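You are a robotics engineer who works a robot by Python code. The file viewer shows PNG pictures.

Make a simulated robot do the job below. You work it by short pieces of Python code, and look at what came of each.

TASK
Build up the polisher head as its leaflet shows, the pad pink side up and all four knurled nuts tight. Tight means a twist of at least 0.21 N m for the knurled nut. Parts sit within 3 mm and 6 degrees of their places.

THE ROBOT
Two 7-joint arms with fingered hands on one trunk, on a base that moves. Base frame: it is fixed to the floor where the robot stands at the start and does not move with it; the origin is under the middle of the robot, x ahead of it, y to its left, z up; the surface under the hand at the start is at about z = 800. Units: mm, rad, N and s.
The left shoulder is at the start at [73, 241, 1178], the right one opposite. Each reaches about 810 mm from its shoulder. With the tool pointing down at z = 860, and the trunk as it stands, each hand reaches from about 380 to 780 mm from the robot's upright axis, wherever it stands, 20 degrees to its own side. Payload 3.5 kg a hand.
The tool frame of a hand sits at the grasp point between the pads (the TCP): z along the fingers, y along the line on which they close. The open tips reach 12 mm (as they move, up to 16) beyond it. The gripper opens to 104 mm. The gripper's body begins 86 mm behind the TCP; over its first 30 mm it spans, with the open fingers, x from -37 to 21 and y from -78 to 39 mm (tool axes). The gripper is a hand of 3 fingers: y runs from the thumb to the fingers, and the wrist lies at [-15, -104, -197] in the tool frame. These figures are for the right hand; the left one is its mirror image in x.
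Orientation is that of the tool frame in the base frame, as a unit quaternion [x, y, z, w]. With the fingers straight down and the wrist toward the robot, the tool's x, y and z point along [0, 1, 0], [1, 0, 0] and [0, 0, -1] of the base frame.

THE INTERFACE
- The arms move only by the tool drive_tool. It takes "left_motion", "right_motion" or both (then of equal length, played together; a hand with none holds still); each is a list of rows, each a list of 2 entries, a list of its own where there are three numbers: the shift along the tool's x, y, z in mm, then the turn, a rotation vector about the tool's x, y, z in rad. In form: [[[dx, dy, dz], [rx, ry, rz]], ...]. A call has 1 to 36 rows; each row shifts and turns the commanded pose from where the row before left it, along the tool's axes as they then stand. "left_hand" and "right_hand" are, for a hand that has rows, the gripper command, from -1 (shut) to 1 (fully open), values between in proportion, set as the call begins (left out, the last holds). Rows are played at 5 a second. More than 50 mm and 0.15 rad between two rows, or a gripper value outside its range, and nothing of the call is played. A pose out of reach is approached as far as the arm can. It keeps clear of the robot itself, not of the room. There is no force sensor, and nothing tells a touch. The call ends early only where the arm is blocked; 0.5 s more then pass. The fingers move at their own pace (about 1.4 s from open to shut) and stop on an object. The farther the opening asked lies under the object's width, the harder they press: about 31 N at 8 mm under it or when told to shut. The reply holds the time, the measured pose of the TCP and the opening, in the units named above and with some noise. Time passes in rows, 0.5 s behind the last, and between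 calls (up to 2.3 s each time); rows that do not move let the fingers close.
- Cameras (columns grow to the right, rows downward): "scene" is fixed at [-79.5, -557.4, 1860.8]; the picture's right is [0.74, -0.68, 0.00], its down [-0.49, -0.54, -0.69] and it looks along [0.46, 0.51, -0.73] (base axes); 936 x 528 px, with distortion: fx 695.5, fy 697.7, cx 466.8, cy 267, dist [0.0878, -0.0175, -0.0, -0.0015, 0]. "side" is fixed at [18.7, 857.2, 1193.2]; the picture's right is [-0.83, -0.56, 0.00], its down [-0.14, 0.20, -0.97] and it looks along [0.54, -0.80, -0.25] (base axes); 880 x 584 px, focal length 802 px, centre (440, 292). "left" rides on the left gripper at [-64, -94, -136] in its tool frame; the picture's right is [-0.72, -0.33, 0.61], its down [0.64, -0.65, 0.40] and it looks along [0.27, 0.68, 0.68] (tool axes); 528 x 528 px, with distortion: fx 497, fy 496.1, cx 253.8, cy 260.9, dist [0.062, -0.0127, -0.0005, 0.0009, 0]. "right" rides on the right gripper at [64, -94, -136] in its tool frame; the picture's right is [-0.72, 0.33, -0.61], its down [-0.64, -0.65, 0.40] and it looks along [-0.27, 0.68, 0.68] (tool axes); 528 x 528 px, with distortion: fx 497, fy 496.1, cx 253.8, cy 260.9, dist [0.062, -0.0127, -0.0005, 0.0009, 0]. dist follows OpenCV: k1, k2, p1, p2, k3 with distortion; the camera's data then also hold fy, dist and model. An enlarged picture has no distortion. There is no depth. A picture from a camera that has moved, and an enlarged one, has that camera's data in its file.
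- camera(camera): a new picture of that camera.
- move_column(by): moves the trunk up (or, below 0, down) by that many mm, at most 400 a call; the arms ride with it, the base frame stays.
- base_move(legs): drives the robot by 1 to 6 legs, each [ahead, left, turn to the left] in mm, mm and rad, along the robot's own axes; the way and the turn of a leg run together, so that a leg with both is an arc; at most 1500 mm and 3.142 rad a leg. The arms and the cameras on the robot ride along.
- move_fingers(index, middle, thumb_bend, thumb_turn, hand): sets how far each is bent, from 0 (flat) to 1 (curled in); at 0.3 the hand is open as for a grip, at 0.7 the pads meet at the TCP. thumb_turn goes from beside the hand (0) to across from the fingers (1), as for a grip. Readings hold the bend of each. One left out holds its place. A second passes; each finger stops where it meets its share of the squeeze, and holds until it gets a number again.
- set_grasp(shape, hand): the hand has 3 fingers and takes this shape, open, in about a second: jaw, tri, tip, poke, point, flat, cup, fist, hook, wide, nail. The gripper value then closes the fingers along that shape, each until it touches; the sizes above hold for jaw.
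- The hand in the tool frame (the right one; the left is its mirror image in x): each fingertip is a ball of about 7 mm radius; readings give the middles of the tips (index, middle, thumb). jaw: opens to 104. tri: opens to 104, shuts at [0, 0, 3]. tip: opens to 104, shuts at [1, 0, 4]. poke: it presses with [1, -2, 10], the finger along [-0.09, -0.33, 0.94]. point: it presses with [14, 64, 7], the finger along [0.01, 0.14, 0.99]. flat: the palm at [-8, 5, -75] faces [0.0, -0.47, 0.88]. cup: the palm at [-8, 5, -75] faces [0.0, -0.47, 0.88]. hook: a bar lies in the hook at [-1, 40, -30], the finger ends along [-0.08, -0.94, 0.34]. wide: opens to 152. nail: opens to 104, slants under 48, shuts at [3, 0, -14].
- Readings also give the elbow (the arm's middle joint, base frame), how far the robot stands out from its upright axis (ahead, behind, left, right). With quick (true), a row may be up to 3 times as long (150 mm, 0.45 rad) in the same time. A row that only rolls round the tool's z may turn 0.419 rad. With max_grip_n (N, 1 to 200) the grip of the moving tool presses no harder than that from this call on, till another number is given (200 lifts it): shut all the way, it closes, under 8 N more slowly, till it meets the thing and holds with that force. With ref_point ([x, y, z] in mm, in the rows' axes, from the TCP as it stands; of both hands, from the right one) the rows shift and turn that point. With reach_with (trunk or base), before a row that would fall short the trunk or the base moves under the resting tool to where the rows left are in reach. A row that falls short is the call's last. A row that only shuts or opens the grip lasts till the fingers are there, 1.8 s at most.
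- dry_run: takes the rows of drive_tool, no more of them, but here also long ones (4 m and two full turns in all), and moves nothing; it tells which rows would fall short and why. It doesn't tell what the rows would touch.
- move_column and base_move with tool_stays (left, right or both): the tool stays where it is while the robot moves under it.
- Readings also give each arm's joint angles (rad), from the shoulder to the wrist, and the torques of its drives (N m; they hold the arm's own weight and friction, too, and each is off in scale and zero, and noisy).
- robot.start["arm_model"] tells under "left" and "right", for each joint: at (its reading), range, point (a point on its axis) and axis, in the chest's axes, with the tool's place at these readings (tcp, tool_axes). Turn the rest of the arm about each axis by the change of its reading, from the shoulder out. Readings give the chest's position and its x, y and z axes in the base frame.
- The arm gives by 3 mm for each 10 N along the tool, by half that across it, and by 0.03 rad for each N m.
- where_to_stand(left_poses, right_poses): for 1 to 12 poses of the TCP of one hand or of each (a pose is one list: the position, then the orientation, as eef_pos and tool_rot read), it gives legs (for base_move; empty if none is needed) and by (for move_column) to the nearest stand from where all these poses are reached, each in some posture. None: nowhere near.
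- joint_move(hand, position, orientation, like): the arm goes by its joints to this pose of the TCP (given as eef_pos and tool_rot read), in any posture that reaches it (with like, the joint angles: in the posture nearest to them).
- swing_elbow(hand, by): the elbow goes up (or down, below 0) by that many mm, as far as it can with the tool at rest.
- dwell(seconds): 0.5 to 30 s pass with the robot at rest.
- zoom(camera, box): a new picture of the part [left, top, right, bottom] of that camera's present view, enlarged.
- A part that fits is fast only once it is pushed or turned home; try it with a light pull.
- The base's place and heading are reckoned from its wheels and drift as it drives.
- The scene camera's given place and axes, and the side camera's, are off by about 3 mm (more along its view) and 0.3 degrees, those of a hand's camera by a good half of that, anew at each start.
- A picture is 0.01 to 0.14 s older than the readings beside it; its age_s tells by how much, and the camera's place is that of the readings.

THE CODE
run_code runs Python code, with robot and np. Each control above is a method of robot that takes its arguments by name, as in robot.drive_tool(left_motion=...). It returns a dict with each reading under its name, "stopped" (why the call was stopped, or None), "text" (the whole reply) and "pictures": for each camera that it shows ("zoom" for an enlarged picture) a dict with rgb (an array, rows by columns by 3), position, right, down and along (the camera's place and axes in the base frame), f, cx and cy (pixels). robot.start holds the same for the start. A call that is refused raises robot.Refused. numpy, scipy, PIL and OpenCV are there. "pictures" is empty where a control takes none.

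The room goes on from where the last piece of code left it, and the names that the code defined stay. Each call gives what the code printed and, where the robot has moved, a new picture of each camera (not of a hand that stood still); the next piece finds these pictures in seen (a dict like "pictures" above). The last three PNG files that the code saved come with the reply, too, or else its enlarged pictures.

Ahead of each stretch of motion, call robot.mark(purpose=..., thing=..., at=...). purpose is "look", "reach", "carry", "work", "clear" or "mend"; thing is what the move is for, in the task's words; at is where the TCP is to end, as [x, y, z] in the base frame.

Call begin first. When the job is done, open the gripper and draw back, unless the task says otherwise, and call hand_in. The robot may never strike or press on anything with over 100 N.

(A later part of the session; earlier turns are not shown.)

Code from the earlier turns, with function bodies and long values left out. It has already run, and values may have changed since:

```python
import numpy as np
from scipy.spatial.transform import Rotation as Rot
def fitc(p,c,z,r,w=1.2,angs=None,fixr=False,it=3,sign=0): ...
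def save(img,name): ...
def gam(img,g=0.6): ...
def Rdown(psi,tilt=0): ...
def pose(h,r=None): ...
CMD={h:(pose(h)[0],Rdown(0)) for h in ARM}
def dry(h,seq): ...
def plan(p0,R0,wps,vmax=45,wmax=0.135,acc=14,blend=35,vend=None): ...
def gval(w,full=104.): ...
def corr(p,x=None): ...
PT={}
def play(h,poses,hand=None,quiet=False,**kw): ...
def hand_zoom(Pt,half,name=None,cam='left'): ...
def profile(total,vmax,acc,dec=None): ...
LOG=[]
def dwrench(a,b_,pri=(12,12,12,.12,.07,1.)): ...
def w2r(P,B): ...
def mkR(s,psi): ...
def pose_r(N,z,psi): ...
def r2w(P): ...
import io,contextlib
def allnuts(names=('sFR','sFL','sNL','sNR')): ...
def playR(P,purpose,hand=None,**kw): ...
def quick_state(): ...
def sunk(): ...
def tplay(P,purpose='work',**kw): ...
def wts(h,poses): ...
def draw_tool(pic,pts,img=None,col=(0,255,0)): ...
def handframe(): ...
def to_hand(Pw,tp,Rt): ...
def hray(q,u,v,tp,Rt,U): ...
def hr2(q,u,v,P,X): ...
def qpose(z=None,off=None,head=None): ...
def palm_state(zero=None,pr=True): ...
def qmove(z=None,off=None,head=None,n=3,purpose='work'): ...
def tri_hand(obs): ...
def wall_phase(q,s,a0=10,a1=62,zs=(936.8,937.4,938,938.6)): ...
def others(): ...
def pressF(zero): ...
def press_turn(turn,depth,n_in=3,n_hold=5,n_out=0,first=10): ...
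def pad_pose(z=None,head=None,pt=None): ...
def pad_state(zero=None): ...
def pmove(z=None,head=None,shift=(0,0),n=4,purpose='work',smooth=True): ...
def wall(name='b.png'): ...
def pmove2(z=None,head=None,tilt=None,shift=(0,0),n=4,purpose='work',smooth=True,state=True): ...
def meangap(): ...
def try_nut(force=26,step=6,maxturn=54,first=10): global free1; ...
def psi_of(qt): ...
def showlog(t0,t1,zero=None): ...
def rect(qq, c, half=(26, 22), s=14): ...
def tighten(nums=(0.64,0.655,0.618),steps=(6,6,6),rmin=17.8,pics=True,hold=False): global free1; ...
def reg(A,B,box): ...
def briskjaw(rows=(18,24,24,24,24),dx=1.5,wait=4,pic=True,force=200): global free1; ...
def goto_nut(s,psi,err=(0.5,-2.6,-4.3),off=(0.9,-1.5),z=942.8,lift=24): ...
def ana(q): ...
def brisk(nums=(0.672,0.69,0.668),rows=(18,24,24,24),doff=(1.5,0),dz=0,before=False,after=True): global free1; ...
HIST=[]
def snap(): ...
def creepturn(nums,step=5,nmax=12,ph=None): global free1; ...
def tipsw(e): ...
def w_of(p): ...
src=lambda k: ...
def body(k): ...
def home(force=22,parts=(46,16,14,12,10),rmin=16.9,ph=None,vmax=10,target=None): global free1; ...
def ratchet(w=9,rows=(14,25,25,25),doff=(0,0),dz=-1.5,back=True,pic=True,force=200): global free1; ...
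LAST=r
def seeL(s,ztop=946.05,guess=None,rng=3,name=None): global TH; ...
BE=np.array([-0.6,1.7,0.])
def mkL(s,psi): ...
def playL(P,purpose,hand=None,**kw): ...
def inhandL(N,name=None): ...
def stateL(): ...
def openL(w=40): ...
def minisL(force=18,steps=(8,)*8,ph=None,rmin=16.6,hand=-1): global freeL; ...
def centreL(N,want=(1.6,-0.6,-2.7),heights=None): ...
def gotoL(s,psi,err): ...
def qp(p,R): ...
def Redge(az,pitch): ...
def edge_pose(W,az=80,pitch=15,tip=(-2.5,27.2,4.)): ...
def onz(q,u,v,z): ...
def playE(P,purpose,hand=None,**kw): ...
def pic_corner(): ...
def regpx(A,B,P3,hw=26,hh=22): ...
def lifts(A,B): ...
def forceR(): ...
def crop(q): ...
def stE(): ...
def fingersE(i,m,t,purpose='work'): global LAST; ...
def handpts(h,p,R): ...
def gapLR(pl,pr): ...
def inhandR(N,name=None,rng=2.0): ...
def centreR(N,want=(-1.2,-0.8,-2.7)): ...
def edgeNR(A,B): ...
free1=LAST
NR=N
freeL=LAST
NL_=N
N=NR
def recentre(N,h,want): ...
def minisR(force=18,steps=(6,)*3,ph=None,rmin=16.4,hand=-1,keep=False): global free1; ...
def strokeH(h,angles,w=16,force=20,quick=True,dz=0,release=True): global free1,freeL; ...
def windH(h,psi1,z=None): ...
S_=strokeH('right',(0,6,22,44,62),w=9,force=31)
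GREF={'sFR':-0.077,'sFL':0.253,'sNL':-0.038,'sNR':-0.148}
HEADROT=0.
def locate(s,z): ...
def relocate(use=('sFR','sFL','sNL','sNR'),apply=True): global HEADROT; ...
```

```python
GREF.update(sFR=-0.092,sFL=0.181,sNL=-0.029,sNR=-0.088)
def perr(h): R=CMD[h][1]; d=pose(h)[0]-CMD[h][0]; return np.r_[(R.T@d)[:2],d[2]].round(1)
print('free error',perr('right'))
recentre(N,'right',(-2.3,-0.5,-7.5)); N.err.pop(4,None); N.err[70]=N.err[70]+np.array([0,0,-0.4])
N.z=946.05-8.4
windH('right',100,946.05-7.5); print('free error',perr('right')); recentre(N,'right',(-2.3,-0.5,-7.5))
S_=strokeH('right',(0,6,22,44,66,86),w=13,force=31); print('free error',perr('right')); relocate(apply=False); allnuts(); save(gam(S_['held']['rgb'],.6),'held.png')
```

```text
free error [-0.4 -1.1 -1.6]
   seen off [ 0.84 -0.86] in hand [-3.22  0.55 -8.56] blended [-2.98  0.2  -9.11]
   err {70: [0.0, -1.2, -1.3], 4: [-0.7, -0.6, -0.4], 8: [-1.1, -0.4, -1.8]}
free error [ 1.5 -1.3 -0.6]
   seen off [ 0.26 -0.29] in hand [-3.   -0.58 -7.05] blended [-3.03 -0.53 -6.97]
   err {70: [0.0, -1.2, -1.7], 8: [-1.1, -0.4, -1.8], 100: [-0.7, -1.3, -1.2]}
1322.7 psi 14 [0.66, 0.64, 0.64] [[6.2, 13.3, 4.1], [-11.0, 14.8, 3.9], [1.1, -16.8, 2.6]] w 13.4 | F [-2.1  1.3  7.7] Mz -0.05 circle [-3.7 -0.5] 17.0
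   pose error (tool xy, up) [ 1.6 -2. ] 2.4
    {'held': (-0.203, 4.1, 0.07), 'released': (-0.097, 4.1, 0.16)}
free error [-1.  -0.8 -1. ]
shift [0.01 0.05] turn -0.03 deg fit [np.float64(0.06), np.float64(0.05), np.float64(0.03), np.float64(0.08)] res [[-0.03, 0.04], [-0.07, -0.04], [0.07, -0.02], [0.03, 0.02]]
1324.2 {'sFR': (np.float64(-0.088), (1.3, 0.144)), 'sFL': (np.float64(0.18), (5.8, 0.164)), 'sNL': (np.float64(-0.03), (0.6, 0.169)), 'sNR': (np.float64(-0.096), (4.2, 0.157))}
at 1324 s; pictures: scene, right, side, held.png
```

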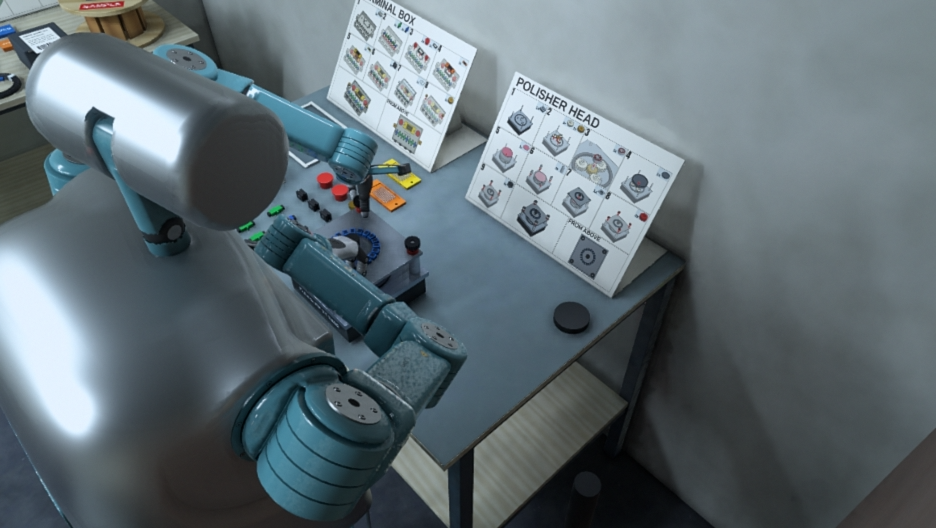

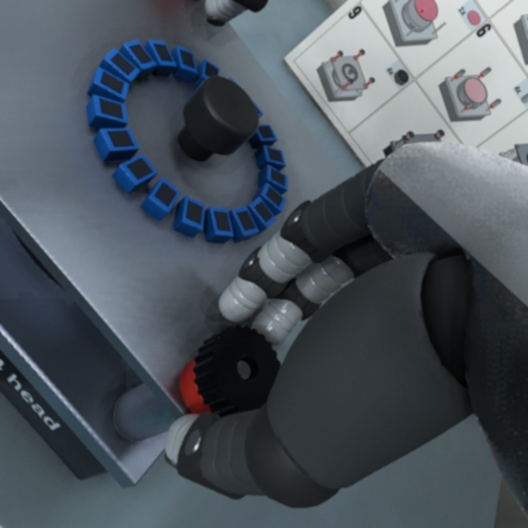

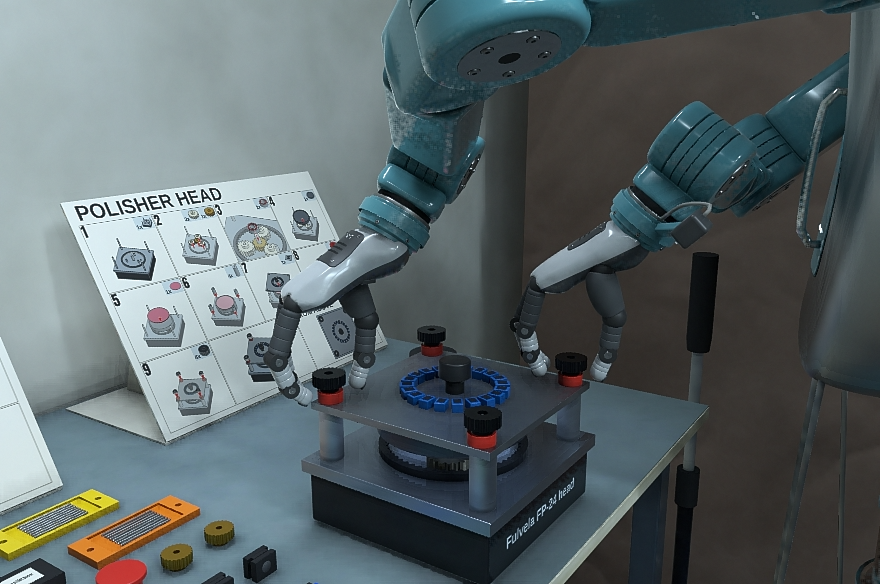

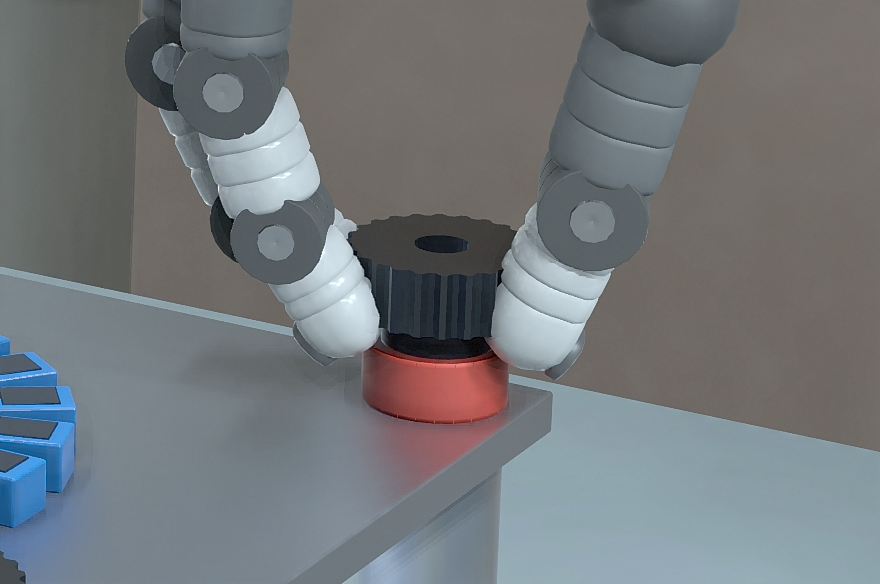

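```python
def showL(t0,t1,ref=None):
    z=None
    for e in LOG:
        if t0<=e['clock']<=t1 and np.linalg.norm(np.array(e['left_eef_pos'])-e['cmd'][0])<30:
            R=e['cmd'][1]; ps=np.degrees(np.arctan2(R[1,1],R[0,1])); d=R.T@(np.array(e['left_eef_pos'])-e['cmd'][0])
            rv=Rot.from_matrix(R.T@Rot.from_quat(e['left_tool_rot']).as_matrix()).as_rotvec()*1000
            if z is None: z=e
            with contextlib.redirect_stdout(io.StringIO()): w=dwrench(e,z)
            hd=e['hand']; hd=hd if not isinstance(hd,float) else round(hd,2)
            print(e['clock'],'ps%.0f'%ps,hd,'w',e['left_gripper_width'],e['left_fingertips'],'d',d.round(1),'rv',rv.round(0),'tq',e['left_joint torques'][4:],'F',w[:3].round(0),'Mz %.2f'%w[5])
showL(344,378); print(); showL(430,461)
```

```text
347.9 ps70 -0.21 w 41.4 [[-6.8, 28.0, 3.9], [10.4, 26.6, 3.5], [-0.7, -28.0, 2.9]] d [ 1.6 -2.2 -1.5] rv [ 2. -0. -1.] tq [-0.35, -0.31, 0.08] F [0. 0. 0.] Mz 0.00
351.4 ps-5 -1 w 17.5 [[-8.4, 15.2, 2.4], [11.8, 17.2, 3.9], [-0.8, -16.4, 3.0]] d [-2.1 -1.6  0.2] rv [-2.  9. -1.] tq [-0.91, 0.42, 0.07] F [-1.  3.  1.] Mz 0.11
352.9 ps-29 -1 w 17.1 [[-7.4, 15.1, 2.6], [11.8, 17.2, 3.9], [-0.8, -16.4, 3.0]] d [-2.1 -2.1 -0.6] rv [-1.  6. -3.] tq [-0.71, 0.14, 0.01] F [ 3.  1. -1.] Mz 0.03
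354.0 ps-43 -1 w 17.0 [[-7.4, 15.1, 2.6], [11.9, 17.1, 3.7], [-0.8, -16.5, 2.5]] d [-1.4 -2.9 -1.3] rv [-2.  4.  6.] tq [-0.5, 0.86, -0.07] F [3. 3. 0.] Mz 0.11
355.2 ps-55 -1 w 17.1 [[-7.6, 14.1, 3.4], [10.3, 17.5, 3.2], [-0.8, -16.5, 2.5]] d [-2.7 -1.4 -0.1] rv [ 4.  1. -3.] tq [-0.64, 1.7, -0.06] F [6. 5. 2.] Mz -0.01
356.9 ps-80 -1 w 17.1 [[-7.6, 14.1, 3.4], [10.5, 17.2, 4.8], [-0.8, -16.5, 2.5]] d [-2.2 -0.7  0.3] rv [ 4.  4. -2.] tq [0.47, 1.27, -0.02] F [3. 3. 2.] Mz 0.01
358.5 ps-108 -1 w 17.1 [[-6.7, 15.4, 3.2], [10.2, 15.8, 2.6], [-4.2, -17.4, 2.6]] d [ 0.2 -0.6 -0.7] rv [ 9.  3. -7.] tq [1.34, 0.41, -0.05] F [ 1.  2. -2.] Mz 0.11
359.7 ps-120 -1 w 17.3 [[-6.7, 15.4, 3.2], [10.2, 15.8, 2.6], [-4.2, -17.4, 2.6]] d [-0.1 -0.7 -0.6] rv [  5.   5. -10.] tq [1.63, 0.47, -0.23] F [ 3.  3. -1.] Mz 0.23
361.2 ps-145 -1 w 17.3 [[-6.4, 14.4, 2.8], [10.2, 15.8, 2.6], [-4.2, -17.4, 2.6]] d [-2.5 -0.3  0. ] rv [ 4. -2. -8.] tq [1.81, 0.23, -0.3] F [ 4.  1. -2.] Mz 0.23
363.1 ps-180 -1 w 17.0 [[-7.8, 12.4, 2.9], [13.5, 17.2, 3.9], [-4.9, -15.8, 2.5]] d [-5.   0.2  0.6] rv [ -1. -10. -23.] tq [2.68, 0.17, -0.53] F [ 9.  1. -1.] Mz 0.28
364.4 ps-180 -0.21 w 42.6 [[-5.8, 28.4, 3.7], [11.9, 27.8, 4.0], [-0.4, -29.7, 3.4]] d [ 1.   1.5 -0.8] rv [-3. -3. -3.] tq [0.33, -0.43, 0.09] F [-0.  0.  0.] Mz 0.01
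367.9 ps25 -0.21 w 43.0 [[-5.8, 28.4, 3.7], [11.5, 28.3, 4.1], [0.0, -30.3, 2.5]] d [ 0.  -1.  -0.4] rv [-1. -2. -1.] tq [-0.65, -0.05, 0.08] F [0. 0. 0.] Mz 0.00
371.3 ps12 -1 w 18.1 [[-4.3, 16.3, 3.3], [11.7, 14.4, 2.8], [-5.1, -17.6, 2.3]] d [-0.2 -1.  -1.5] rv [-2.  4. -6.] tq [-0.45, 0.21, -0.08] F [ 0. -0.  1.] Mz 0.20
372.6 ps0 -1 w 17.3 [[-9.0, 12.7, 2.0], [12.4, 16.2, 4.0], [-5.2, -15.0, 2.7]] d [-1.1 -1.6 -0.3] rv [ 0.  3. -8.] tq [-0.9, -0.36, -0.3] F [ 3. -0. -1.] Mz 0.33
373.8 ps-12 -1 w 16.6 [[-5.8, 4.8, 0.0], [9.8, 18.4, 4.3], [-1.1, -14.7, 0.7]] d [-9.7 -4.4  0.7] rv [-3. -5.  3.] tq [-2.91, -1.96, -0.57] F [13.  4. -2.] Mz 0.32
375.6 ps-12 -0.15 w 44.9 [[-6.1, 29.0, 3.7], [10.8, 28.9, 4.0], [-0.1, -30.3, 3.1]] d [-0.  -2.4 -0.4] rv [-4.  5. -1.] tq [-0.38, 0.4, 0.04] F [ 0. -1. -1.] Mz 0.07

430.6 ps138 -0.21 w 40.8 [[-6.4, 27.6, 3.9], [10.6, 27.9, 3.4], [0.6, -28.8, 2.2]] d [ 1.1 -0.2  0.5] rv [-3. -3.  2.] tq [-0.33, -0.4, 0.04] F [0. 0. 0.] Mz 0.00
435.8 ps3 -1 w 18.2 [[-5.5, 15.3, 2.9], [10.7, 15.4, 3.9], [-3.6, -15.5, 1.7]] d [-1.3 -1.4  2.3] rv [-1.  1. -7.] tq [-0.88, 0.24, -0.16] F [1. 3. 2.] Mz 0.20
437.5 ps-10 -1 w 7.1 [[-6.0, 7.9, 2.1], [9.3, 8.4, 3.6], [-8.5, 6.8, -5.7]] d [-7.   5.4 -0.7] rv [-11.   1.  12.] tq [-0.65, -2.4, -0.33] F [ 9. -8.  2.] Mz -0.12
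439.5 ps25 -0.17 w 44.6 [[-6.2, 27.7, 4.9], [11.4, 29.7, 4.0], [0.2, -30.1, 3.5]] d [0.1 1.  1.3] rv [-6. -1.  3.] tq [-0.65, 0.07, 0.06] F [-0.  1.  1.] Mz -0.06
442.0 ps5 -1 w 18.3 [[-5.6, 15.8, 3.5], [11.4, 16.4, 3.0], [-4.6, -17.5, 1.8]] d [ 0.1 -0.2  1.1] rv [-3.  3. -5.] tq [-0.53, 0.62, 0.02] F [-1.  2.  1.] Mz 0.07
443.1 ps-5 -1 w 13.6 [[-1.7, 11.2, 1.9], [12.8, 11.6, 3.4], [-5.8, -9.4, 0.3]] d [-7.1  2.1  0.5] rv [-1. -1. 12.] tq [-0.97, -1.36, -0.17] F [ 7. -1. -0.] Mz -0.14
446.0 ps25 -0.21 w 41.4 [[-7.0, 28.2, 4.5], [11.2, 26.6, 4.7], [-0.2, -27.3, 2.2]] d [-0.1 -0.2  1.2] rv [-3. -1. -0.] tq [-0.44, 0.08, 0.08] F [-0.  0.  2.] Mz -0.11
449.6 ps4 -1 w 16.2 [[-0.4, 15.4, 2.8], [11.6, 13.0, 2.5], [-6.6, -17.0, 2.0]] d [-6.3  1.9  2.1] rv [-4. -4.  8.] tq [-0.73, -1.65, -0.24] F [ 8. -3. -1.] Mz -0.09
451.3 ps30 -0.27 w 39.0 [[-5.4, 27.2, 3.9], [11.9, 26.1, 3.9], [-0.1, -27.1, 2.1]] d [-0.   0.4  1.5] rv [-1.  5.  0.] tq [-0.54, -0.01, 0.1] F [-0.  0.  1.] Mz -0.13
453.6 ps24 -1 w 20.7 [[-5.7, 16.5, 4.1], [11.1, 16.9, 4.1], [-0.4, -18.1, 1.9]] d [-0.3  0.8  1.8] rv [-3.  7. -4.] tq [-0.35, 0.35, 0.09] F [-1. -1.  1.] Mz -0.06
454.5 ps18 -1 w 20.1 [[-5.7, 16.5, 4.1], [10.3, 16.2, 3.8], [-2.9, -18.5, 1.8]] d [0.2 0.7 1.8] rv [-6.  9. -5.] tq [-0.28, 0.47, 0.08] F [-1. -1.  1.] Mz -0.03
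455.6 ps12 -1 w 19.9 [[-5.7, 16.5, 4.1], [10.3, 16.2, 3.8], [-2.6, -16.6, 1.3]] d [-0.6 -0.8  0.6] rv [-3.  5. -0.] tq [-0.35, 0.04, -0.12] F [ 1. -1.  1.] Mz 0.11
456.7 ps6 -1 w 15.5 [[-6.6, 9.3, 3.3], [10.4, 14.0, 4.3], [1.8, -14.3, 1.8]] d [-3.6 -1.   0.2] rv [-4.  1. -0.] tq [-1.07, -0.78, -0.12] F [4. 2. 3.] Mz -0.04
457.3 ps6 None w 13.1 [[-6.9, 8.9, 2.1], [10.4, 14.0, 4.3], [-2.9, -11.7, 1.7]] d [-4.1 -1.3  0.5] rv [-1.  1.  7.] tq [-0.87, -0.82, -0.13] F [5. 0. 0.] Mz -0.04
460.2 ps30 -0.27 w 39.0 [[-5.6, 26.0, 4.0], [11.7, 24.8, 3.8], [0.3, -27.0, 2.7]] d [-0.1 -1.4  1. ] rv [-1. -2. -4.] tq [-0.55, 0.02, 0.07] F [-0. -1.  1.] Mz -0.09
at 1324 s; pictures: none, as the robot has not moved
```

```python
import time
robot.mark(purpose='work',thing='knurled nut',at=r2w(CMD['right'][0]).tolist())
try:
    t=time.time(); r=robot.drive_tool(right_motion=[[[0,0,0],[0,0,-0.3]],[[0,0,0],[0,0,-0.6]],[[0,0,0],[0,0,-0.2]]],quick=True); print('played',time.time()-t,r['clock'],r['stopped'])
    LAST=r; CMD['right']=(CMD['right'][0],CMD['right'][1]@Rot.from_rotvec([0,0,-1.1]).as_matrix()); N.psi+=np.degrees(1.1); print(perr('right'))
except robot.Refused as e: print('refused',e)
```

```text
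refused row 2 steps farther than a row can; nothing moved
at 1324 s; pictures: scene, side
```

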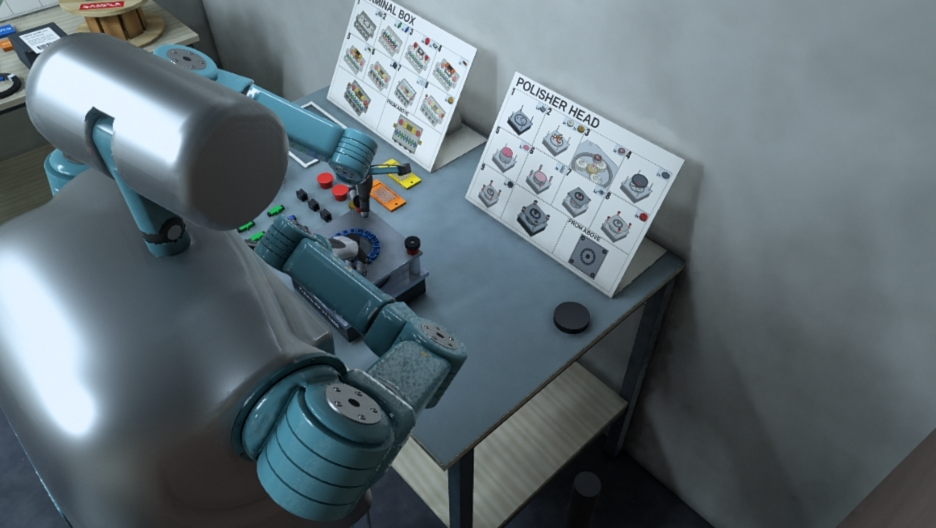

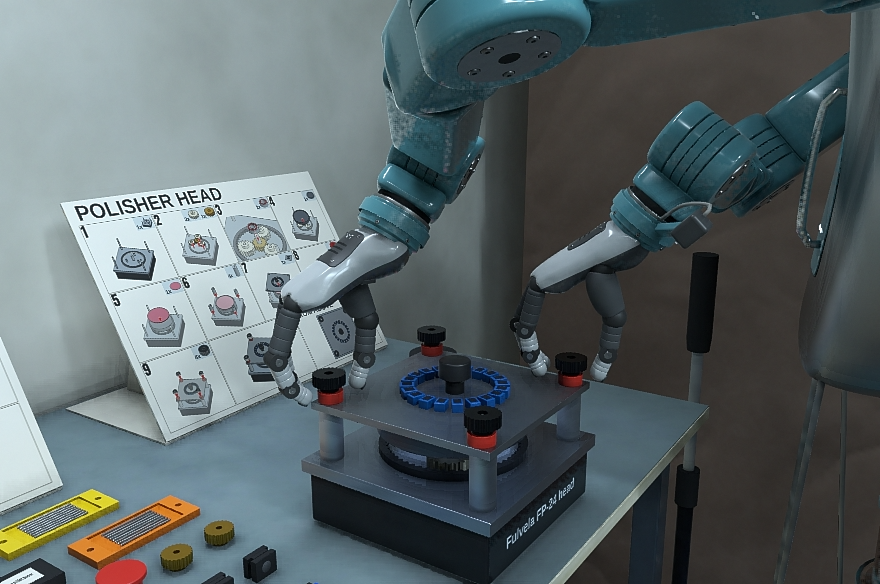

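```python
N.err.pop(70,None); recentre(N,'right',(-1.0,-0.5,-7.5)); N.err.pop(8,None)
windH('right',122,946.05-9.4); recentre(N,'right',(-1.0,-0.5,-9.4)); t0=LAST['clock']; t=time.time()
S_=strokeH('right',(0,6,31.5,57,82.5,102),w=11,force=31); print('wall',round(time.time()-t,1),[e['clock'] for e in LOG[-3:]],'free error',perr('right')); relocate(apply=False); allnuts(); save(gam(S_['held']['rgb'],.6),'held.png')
```

```text
seen off [-0.36 -0.41] in hand [-3.22 -0.65 -7.33] blended [-3.26 -0.59 -7.23]
   err {8: [-1.1, -0.4, -1.8], 100: [-0.7, -1.3, -1.2], 14: [-1.1, 0.5, -1.5]}
   seen off [-1.8  -2.28] in hand [  0.91  -1.4  -10.5 ] blended [ 0.43 -0.67 -9.37]
   err {100: [-0.7, -1.3, -1.2], 14: [-1.1, 0.5, -1.5], 122: [0.4, -0.4, -1.2]}
1327.9 psi 20 [0.66, 0.66, 0.68] [[6.8, 12.0, 4.7], [-13.1, 12.6, 4.5], [-5.4, -14.6, 2.8]] w 7.2 | F [-3.   5.1 -9.4] Mz 0.16 circle [-3.5  0.6] 15.3
   pose error (tool xy, up) [-0.3 -2.4] -3.3
    {'held': (-0.353, 7.8, 0.13), 'released': (-0.11, 7.9, 0.16)}
wall 29.5 [1326.0, 1327.9, 1329.2] free error [-1.3 -1.4 -0.8]
shift [-0.03  0.03] turn -0.03 deg fit [np.float64(0.07), np.float64(0.05), np.float64(0.04), np.float64(0.09)] res [[-0.02, 0.0], [-0.08, 0.03], [0.11, -0.0], [-0.01, -0.03]]
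1329.2 {'sFR': (np.float64(-0.089), (2.1, 0.147)), 'sFL': (np.float64(0.184), (5.8, 0.164)), 'sNL': (np.float64(-0.026), (0.7, 0.17)), 'sNR': (np.float64(-0.112), (7.8, 0.156))}
at 1329 s; pictures: scene, right, side, held.png
```

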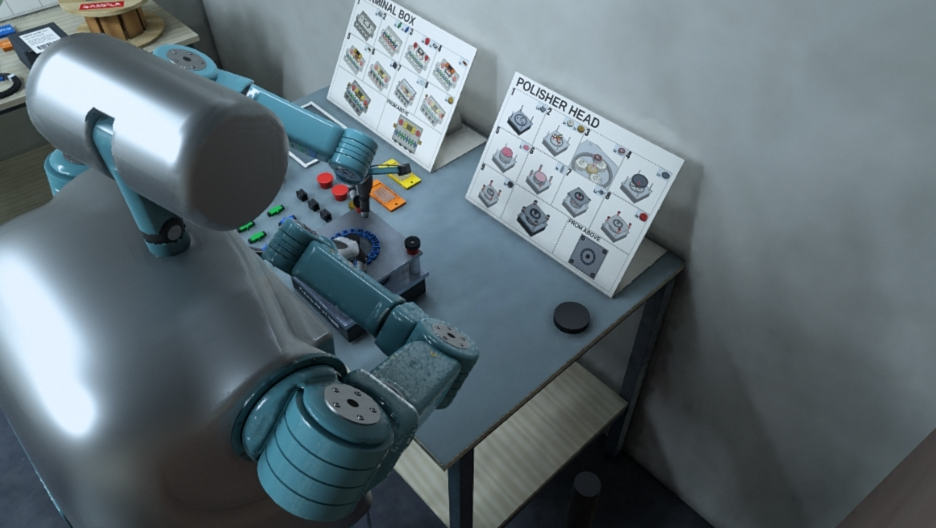

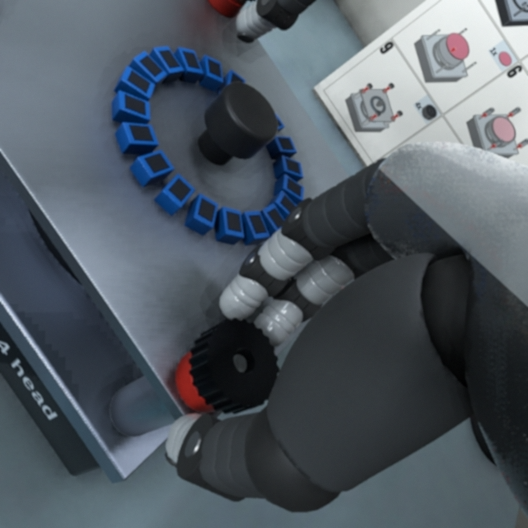

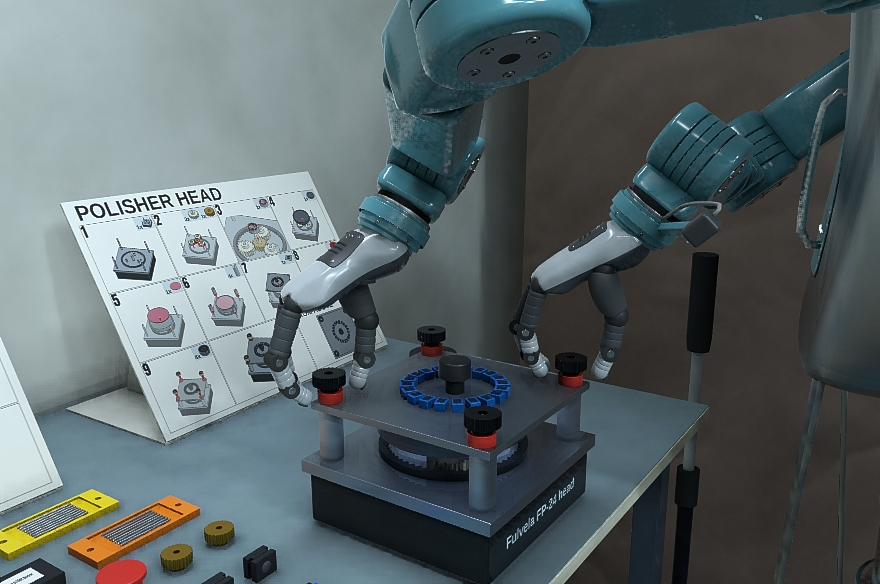

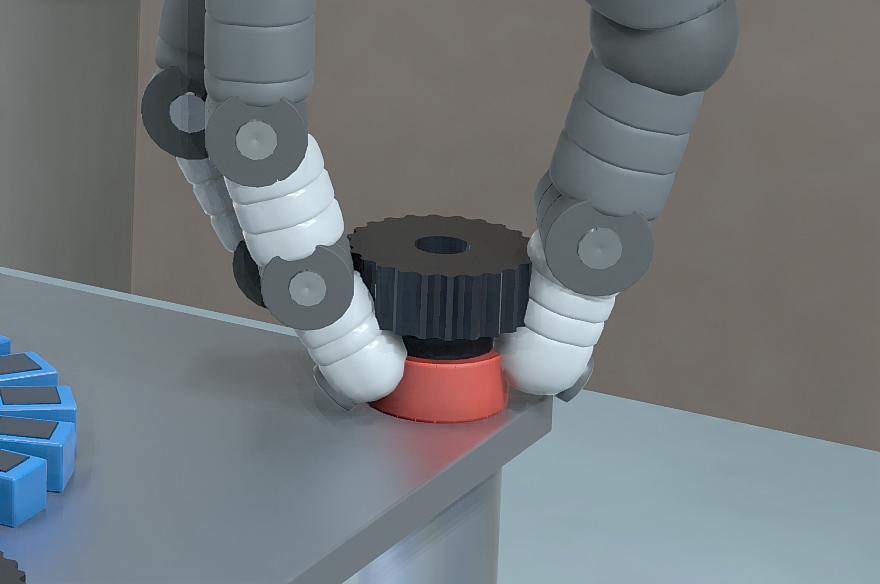

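```python
GREF['sNR']=-0.111
def nomR(s,psi,z=936.7): M=mkR(s,psi); M.off=np.array([-1,-.5]); return pose_r(M,z,psi)
def nomL(s,psi,z=936.7): M=mkR(s,psi); M.off=np.array([1,-.5]); return pose_r(M,z,psi)
print('right at sFR, left as it is',[(p,round(gapLR(CMD['left'],nomR('sFR',p)))) for p in (20,50,80,105,122)])
print('left at sNL, right as it is',[(p,round(gapLR(nomL('sNL',p),CMD['right']))) for p in (-40,0,30,60,80,105)])
for pl in (0,30,60,105): print('left sNL',pl,[(p,round(gapLR(nomL('sNL',pl),nomR('sFR',p)))) for p in (20,50,80,105,122)])
def drylong(h,poses):
    r=dry(h,poses)['text']; return r.split('\n')[0][:300]
print(drylong('right',[(CMD['right'][0]+[0,0,30],CMD['right'][1]),nomR('sFR',122,967)]+[nomR('sFR',p) for p in (122,100,75,50,20,0)]))
print(drylong('left',[(CMD['left'][0]+[0,0,30],CMD['left'][1]),nomL('sNL',105,967)]+[nomL('sNL',p) for p in (105,80,55,30,3,-20)]))
print(LAST['left_elbow'],LAST['right_elbow'],LAST['chest position'])
```

```text
right at sFR, left as it is [(20, 2), (50, 1), (80, -1), (105, -2), (122, -3)]
left at sNL, right as it is [(-40, 64), (0, 12), (30, 11), (60, -1), (80, 15), (105, 26)]
left sNL 0 [(20, 85), (50, 134), (80, 114), (105, 98), (122, 95)]
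left sNL 30 [(20, 46), (50, 75), (80, 132), (105, 125), (122, 122)]
left sNL 60 [(20, -12), (50, 31), (80, 89), (105, 97), (122, 87)]
left sNL 105 [(20, -4), (50, 32), (80, 56), (105, 43), (122, 39)]
right hand would fall short: row 2, 3, 4, 8 (row 2: joint 2 at its end (1 is at the shoulder); short by 26.0 mm and 0.279 rad; the last pose is in reach with the trunk moved by -100.0 mm; with reach_with the robot looks for a place from which the rows are in reach)
every row is in reach
[252.0, 456.0, 1248.1] [256.7, -132.5, 1107.2] [24.3, -0.1, 1293.1]
at 1329 s; pictures: scene, side
```

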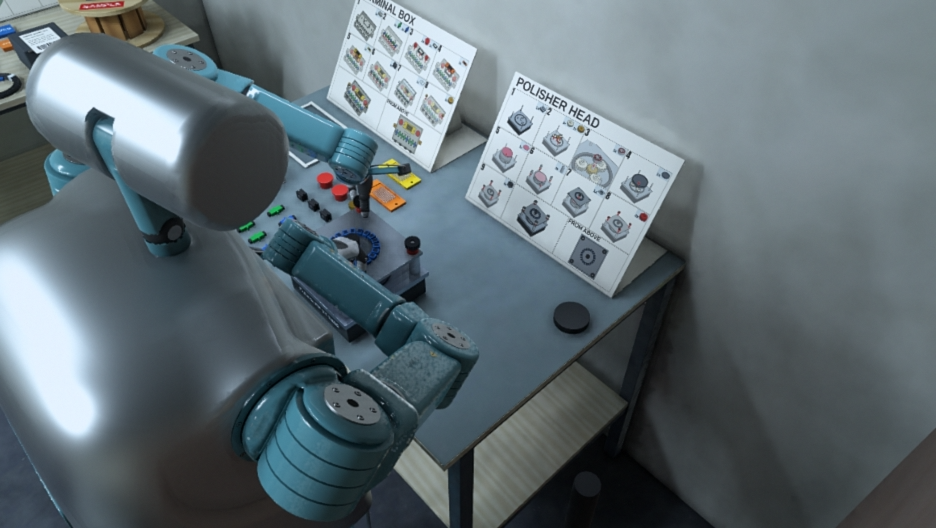

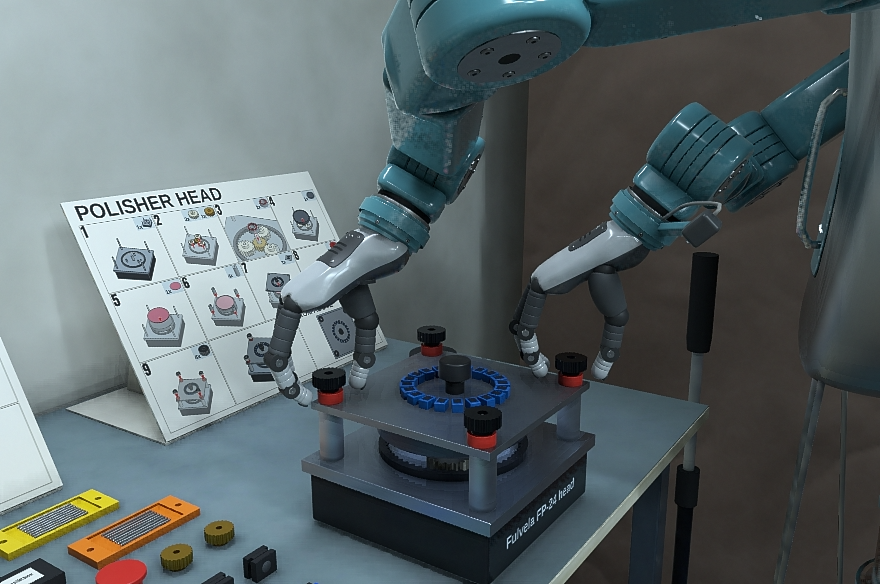

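```python
def scan(h,s,psis):
    nom=nomR if h=='right' else nomL; p0,R0=CMD[h]
    seq=[(p0+[0,0,32],R0),nom(s,psis[0],969)]+[nom(s,p) for p in psis]
    t=dry(h,seq)['text'].split('\n')[0]; print(h,s,psis[0],'->',psis[-1],t[:230])
for a in (100,95,90,85): scan('right','sFR',list(range(a,-31,-10)))
for a in (105,90,70): scan('left','sFR',list(range(a,a-131,-13)))
scan('left','sFL',list(range(150,-31,-15))); scan('left','sNL',list(range(130,-61,-15)))
scan('right','sNL',list(range(150,19,-13))); scan('right','sFL',list(range(110,-1,-11)))
```

```text
right sFR 100 -> -30 right hand would fall short: row 2, 3, 4, 13, 14, 15, 16 (row 2: joint 2 at its end (1 is at the shoulder); short by 7.0 mm and 0.052 rad; no clear posture reaches the last pose from here; it does with the base 71.0 mm ahead and 7
right sFR 95 -> -25 right hand would fall short: row 3, 12, 13, 14, 15 (row 3: joint 2 at its end (1 is at the shoulder); short by 33.0 mm and 0.0 rad; no clear posture reaches the last pose from here; it does with the base 71.0 mm ahead and 71.0 to 
right sFR 90 -> -30 right hand would fall short: row 12, 13, 14, 15 (row 12: joint 2 at its end (1 is at the shoulder); short by 1.0 mm and 0.157 rad; no clear posture reaches the last pose from here; it does with the base 71.0 mm ahead and 71.0 to t
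right sFR 85 -> -25 right hand would fall short: row 11, 12, 13, 14 (row 11: joint 2 at its end (1 is at the shoulder); short by 1.0 mm and 0.07 rad; no clear posture reaches the last pose from here; it does with the base 71.0 mm ahead and 71.0 to th
left sFR 105 -> -25 every row is in reach
left sFR 90 -> -40 every row is in reach
left sFR 70 -> -60 every row is in reach
left sFL 150 -> -30 every row is in reach
left sNL 130 -> -50 left hand would fall short: row 2, 3, 4 (row 2: joint 6, 7 at its end (1 is at the shoulder); short by 43.0 mm and 0.279 rad; another posture of the arm reaches the last pose; with reach_with the robot looks for a place from which
right sNL 150 -> 20 right hand would fall short: row 2, 3, 4, 5, 6, 7, 8, 9, 10, 11, 12, 13 (row 2: joint 2 at its end (1 is at the shoulder); short by 72.0 mm and 1.012 rad; no clear posture reaches the last pose from here; it does with the base 0.0
right sFL 110 -> 0 right hand would fall short: row 2, 3, 4, 5, 6, 7, 8, 9, 10, 11, 12, 13 (row 2: joint 2 at its end (1 is at the shoulder); short by 115.0 mm and 0.82 rad; no clear posture reaches the last pose from here; it does with the base 0.0
at 1329 s; pictures: scene, side
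```

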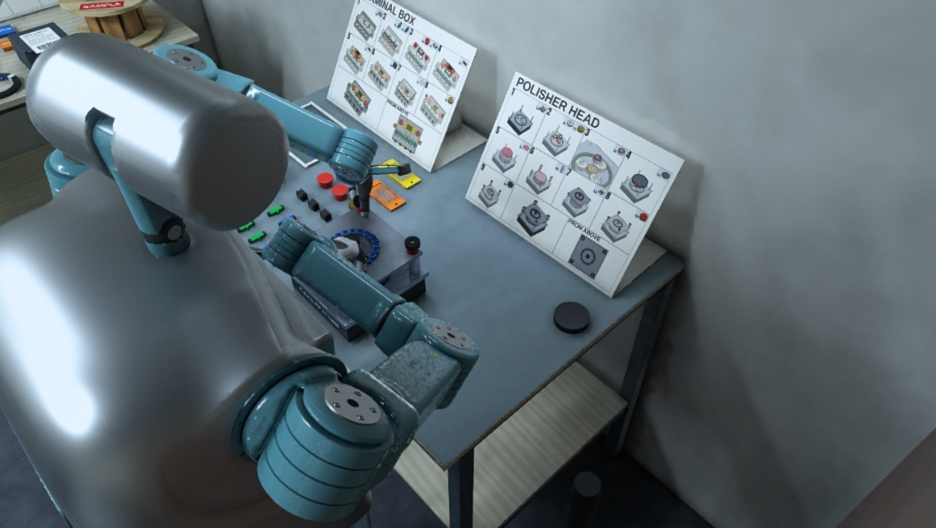

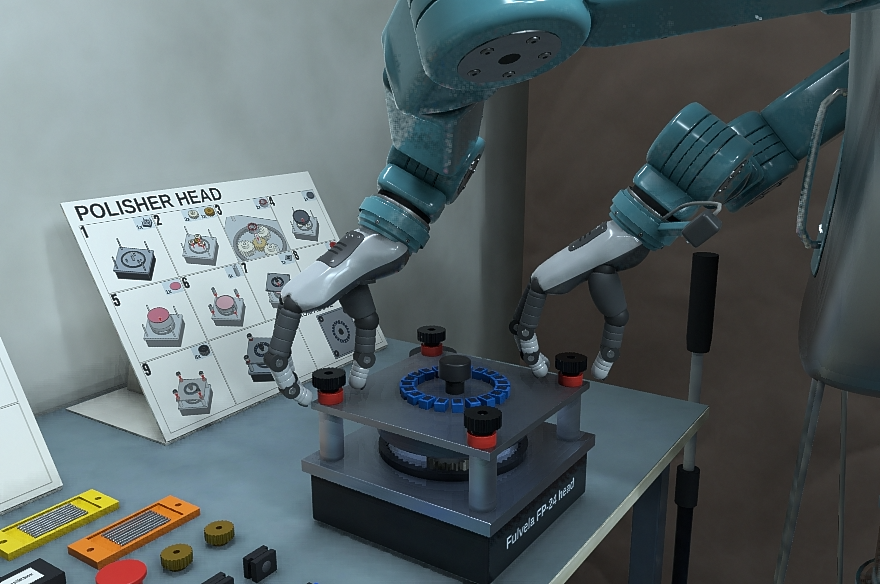

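```python
p0,R0=CMD['right']; PK=np.array([470,-190,1080.])
P=plan(p0,R0,[(p0+[0,0,45],R0,14),(np.array([370,60,1040.]),Rdown(15),50),(PK,Rdown(0))],vmax=42,acc=9)
d=dry('right',P)['text']; print(d[:200],len(P),min(gapLR(CMD['left'],x) for x in P))
assert 'short' not in d
robot.mark(purpose='clear',thing='knurled nut',at=PK.tolist()); play('right',P,quiet=True)
def hoverL(s,psi,err=(-0.7,1,0.8),off=(1.0,-0.5)):
    M=mkL(s,psi); M.Sr=w2r(np.r_[PT[s][:2],946.05],BE)[:2]; M.off=np.array(off); M.err={psi:np.array(err,float)}; p0,R0=CMD['left']; a=pose_r(M,972,psi); b=pose_r(M,956.5,psi)
    playL(plan(p0,R0,[(np.r_[p0[:2],a[0][2]],R0,10),(a[0],a[1],8),(b[0],b[1])],vmax=30,acc=8),'reach'); return M
N=hoverL('sNL',100); NL_=N; print(perr('left'),LAST['left_joint angles'],[l for l in LAST['text'].split('\n') if 'allow' in l]); print(inhandL(N,'l_hover.png'))
```

```text
every row is in reach
right fingertips at the last pose, as now bent (base frame): [[497.0, -185.0, 1076.0], [497.0, -202.0, 1076.0], [442.0, -191.0, 1077.0]] 15 36.411801291869054
[ 0.6 -0.4  0.2] [1.365, 1.072, -1.796, 2.227, 1.068, -1.93, 2.976] ["left joints allow a turn about the tool's z of: [2.094, 0.0]"]
seen off [ 0.96 -0.43] res 0.02 in hand [-0.52 -1.41  9.44] tcp err [-0.77 -0.49 -0.21]
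   in hand (blended) [ 0.02 -0.6  10.71]
[ 0.02 -0.6  10.71]
at 1335 s; pictures: scene, right, left, side, l_hover.png
```

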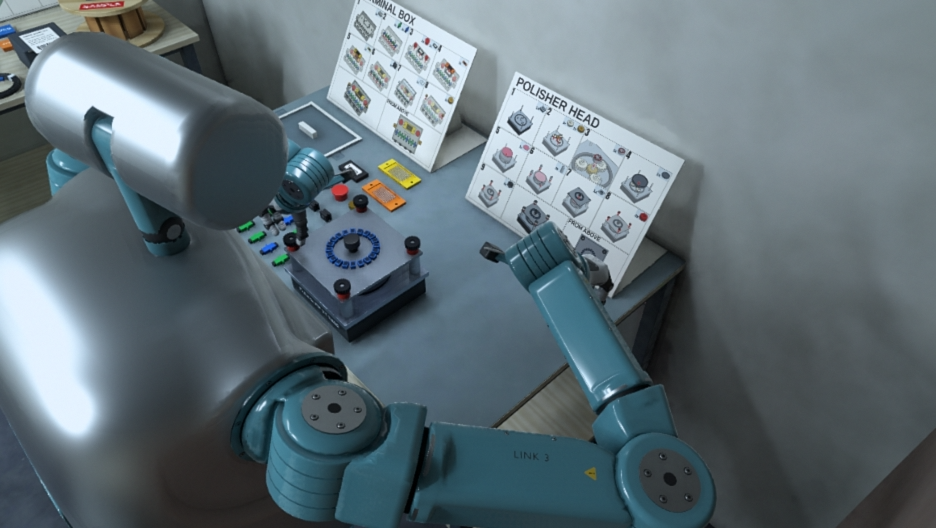

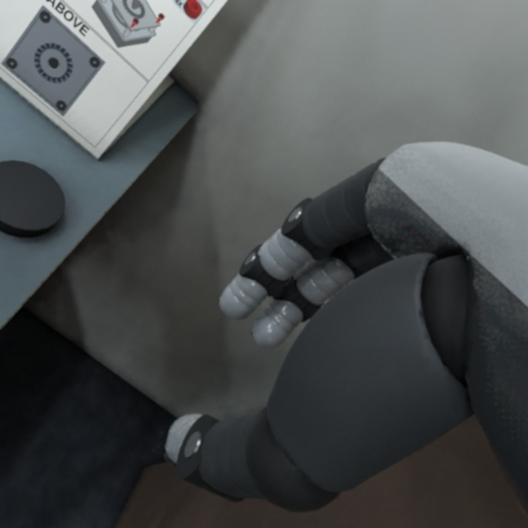

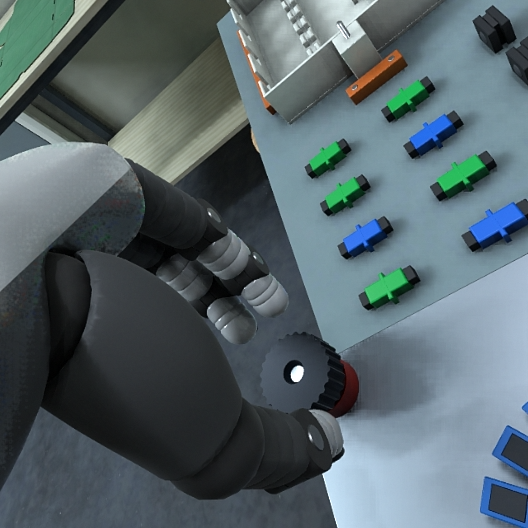

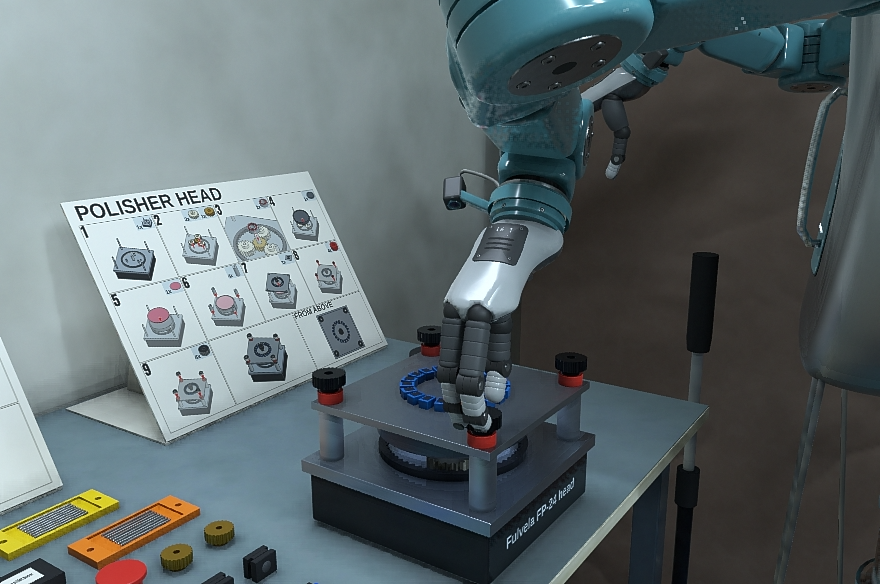

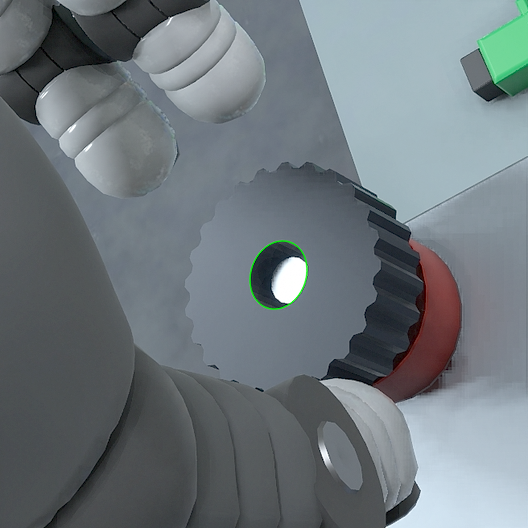

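```python
ih=centreL(N,want=(0.6,-0.5,-9.4))
if abs(ih[0]-.6)<2 and abs(ih[1]+.5)<2 and abs(ih[2]+9.4)<2:
    recentre(N,'left',(0.6,-0.5,-9.4))
    def stroke2(h,angles,w=11,force=31):
        """as strokeH, but stays put if the thumb came off"""
        global freeL,free1
        freeL=free1=LAST; psi0=N.psi; P=[pose_r(N,N.z,psi0-x) for x in angles]; S_={}
        with contextlib.redirect_stdout(io.StringIO()): playL(P,'work',quick=True,hand=gval(w),max_grip_n=force)
        N.psi=psi0-angles[-1]; stateL(); print('   pose error',perr(h)); S_['held']=snap(); T=LAST[h+'_fingertips'][2]
        if T[1]>-7: print('thumb off: not opened'); return S_
        openL(); S_['released']=snap(); a={k:tuple(map(float,ana(v))) for k,v in S_.items()}; print('   ',a,'sink %.3f'%(a['held'][0]-a['released'][0]),'free error',perr(h)); HIST.append((N.name,LAST['clock'],S_)); return S_
    S_=stroke2('left',(0,6,31.5,57,82.5,100)); save(gam(S_['held']['rgb'],.6),'held.png')
    if 'released' in S_: relocate(apply=False); allnuts()
```

```text
seen off [ 0.97 -0.44] res 0.02 in hand [-0.53 -1.41  9.44] tcp err [-0.77 -0.49 -0.21]
   in hand (blended) [ 0.02 -0.6  10.71]
   err [-1.68  0.93  1.06]
seen off [0.15 0.94] res 0.03 in hand [ 0.37 -0.1  -9.98] tcp err [-1.1  -0.27  0.48]
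   in hand (blended) [ 0.59  0.23 -9.46]
seen off [0.16 0.94] res 0.03 in hand [ 0.36 -0.1  -9.98] tcp err [-1.1  -0.27  0.48]
   in hand (blended) [ 0.58  0.23 -9.46]
   err {100: [-1.6, 0.2, 1.0]}
1338.8 psi 0 [[-6.0, 12.2, 4.6], [11.0, 13.4, 5.3], [-2.0, -15.9, 3.4]] w 9.1 | F [ 4. -2. -2.] Mz -0.03 [ 3.5 -0.8] 16.1
   pose error [-3.3 -1.  -0.2]
    {'held': (-0.092, 11.7, 0.11), 'released': (-0.013, 12.1, 0.17)} sink -0.079 free error [-1.6 -0.7 -0.4]
shift [ 0.23 -0.1 ] turn 0.02 deg fit [np.float64(0.19), np.float64(0.05), np.float64(0.03), np.float64(0.08)] res [[0.57, -0.31], [-0.2, 0.04], [-0.08, 0.18], [-0.29, 0.1]]
1340.2 {'sFR': (np.float64(0.307), (10.9, 0.007)), 'sFL': (np.float64(0.187), (5.8, 0.163)), 'sNL': (np.float64(-0.014), (12.1, 0.178)), 'sNR': (np.float64(-0.114), (7.9, 0.183))}
at 1340 s; pictures: scene, left, side, held.png
```

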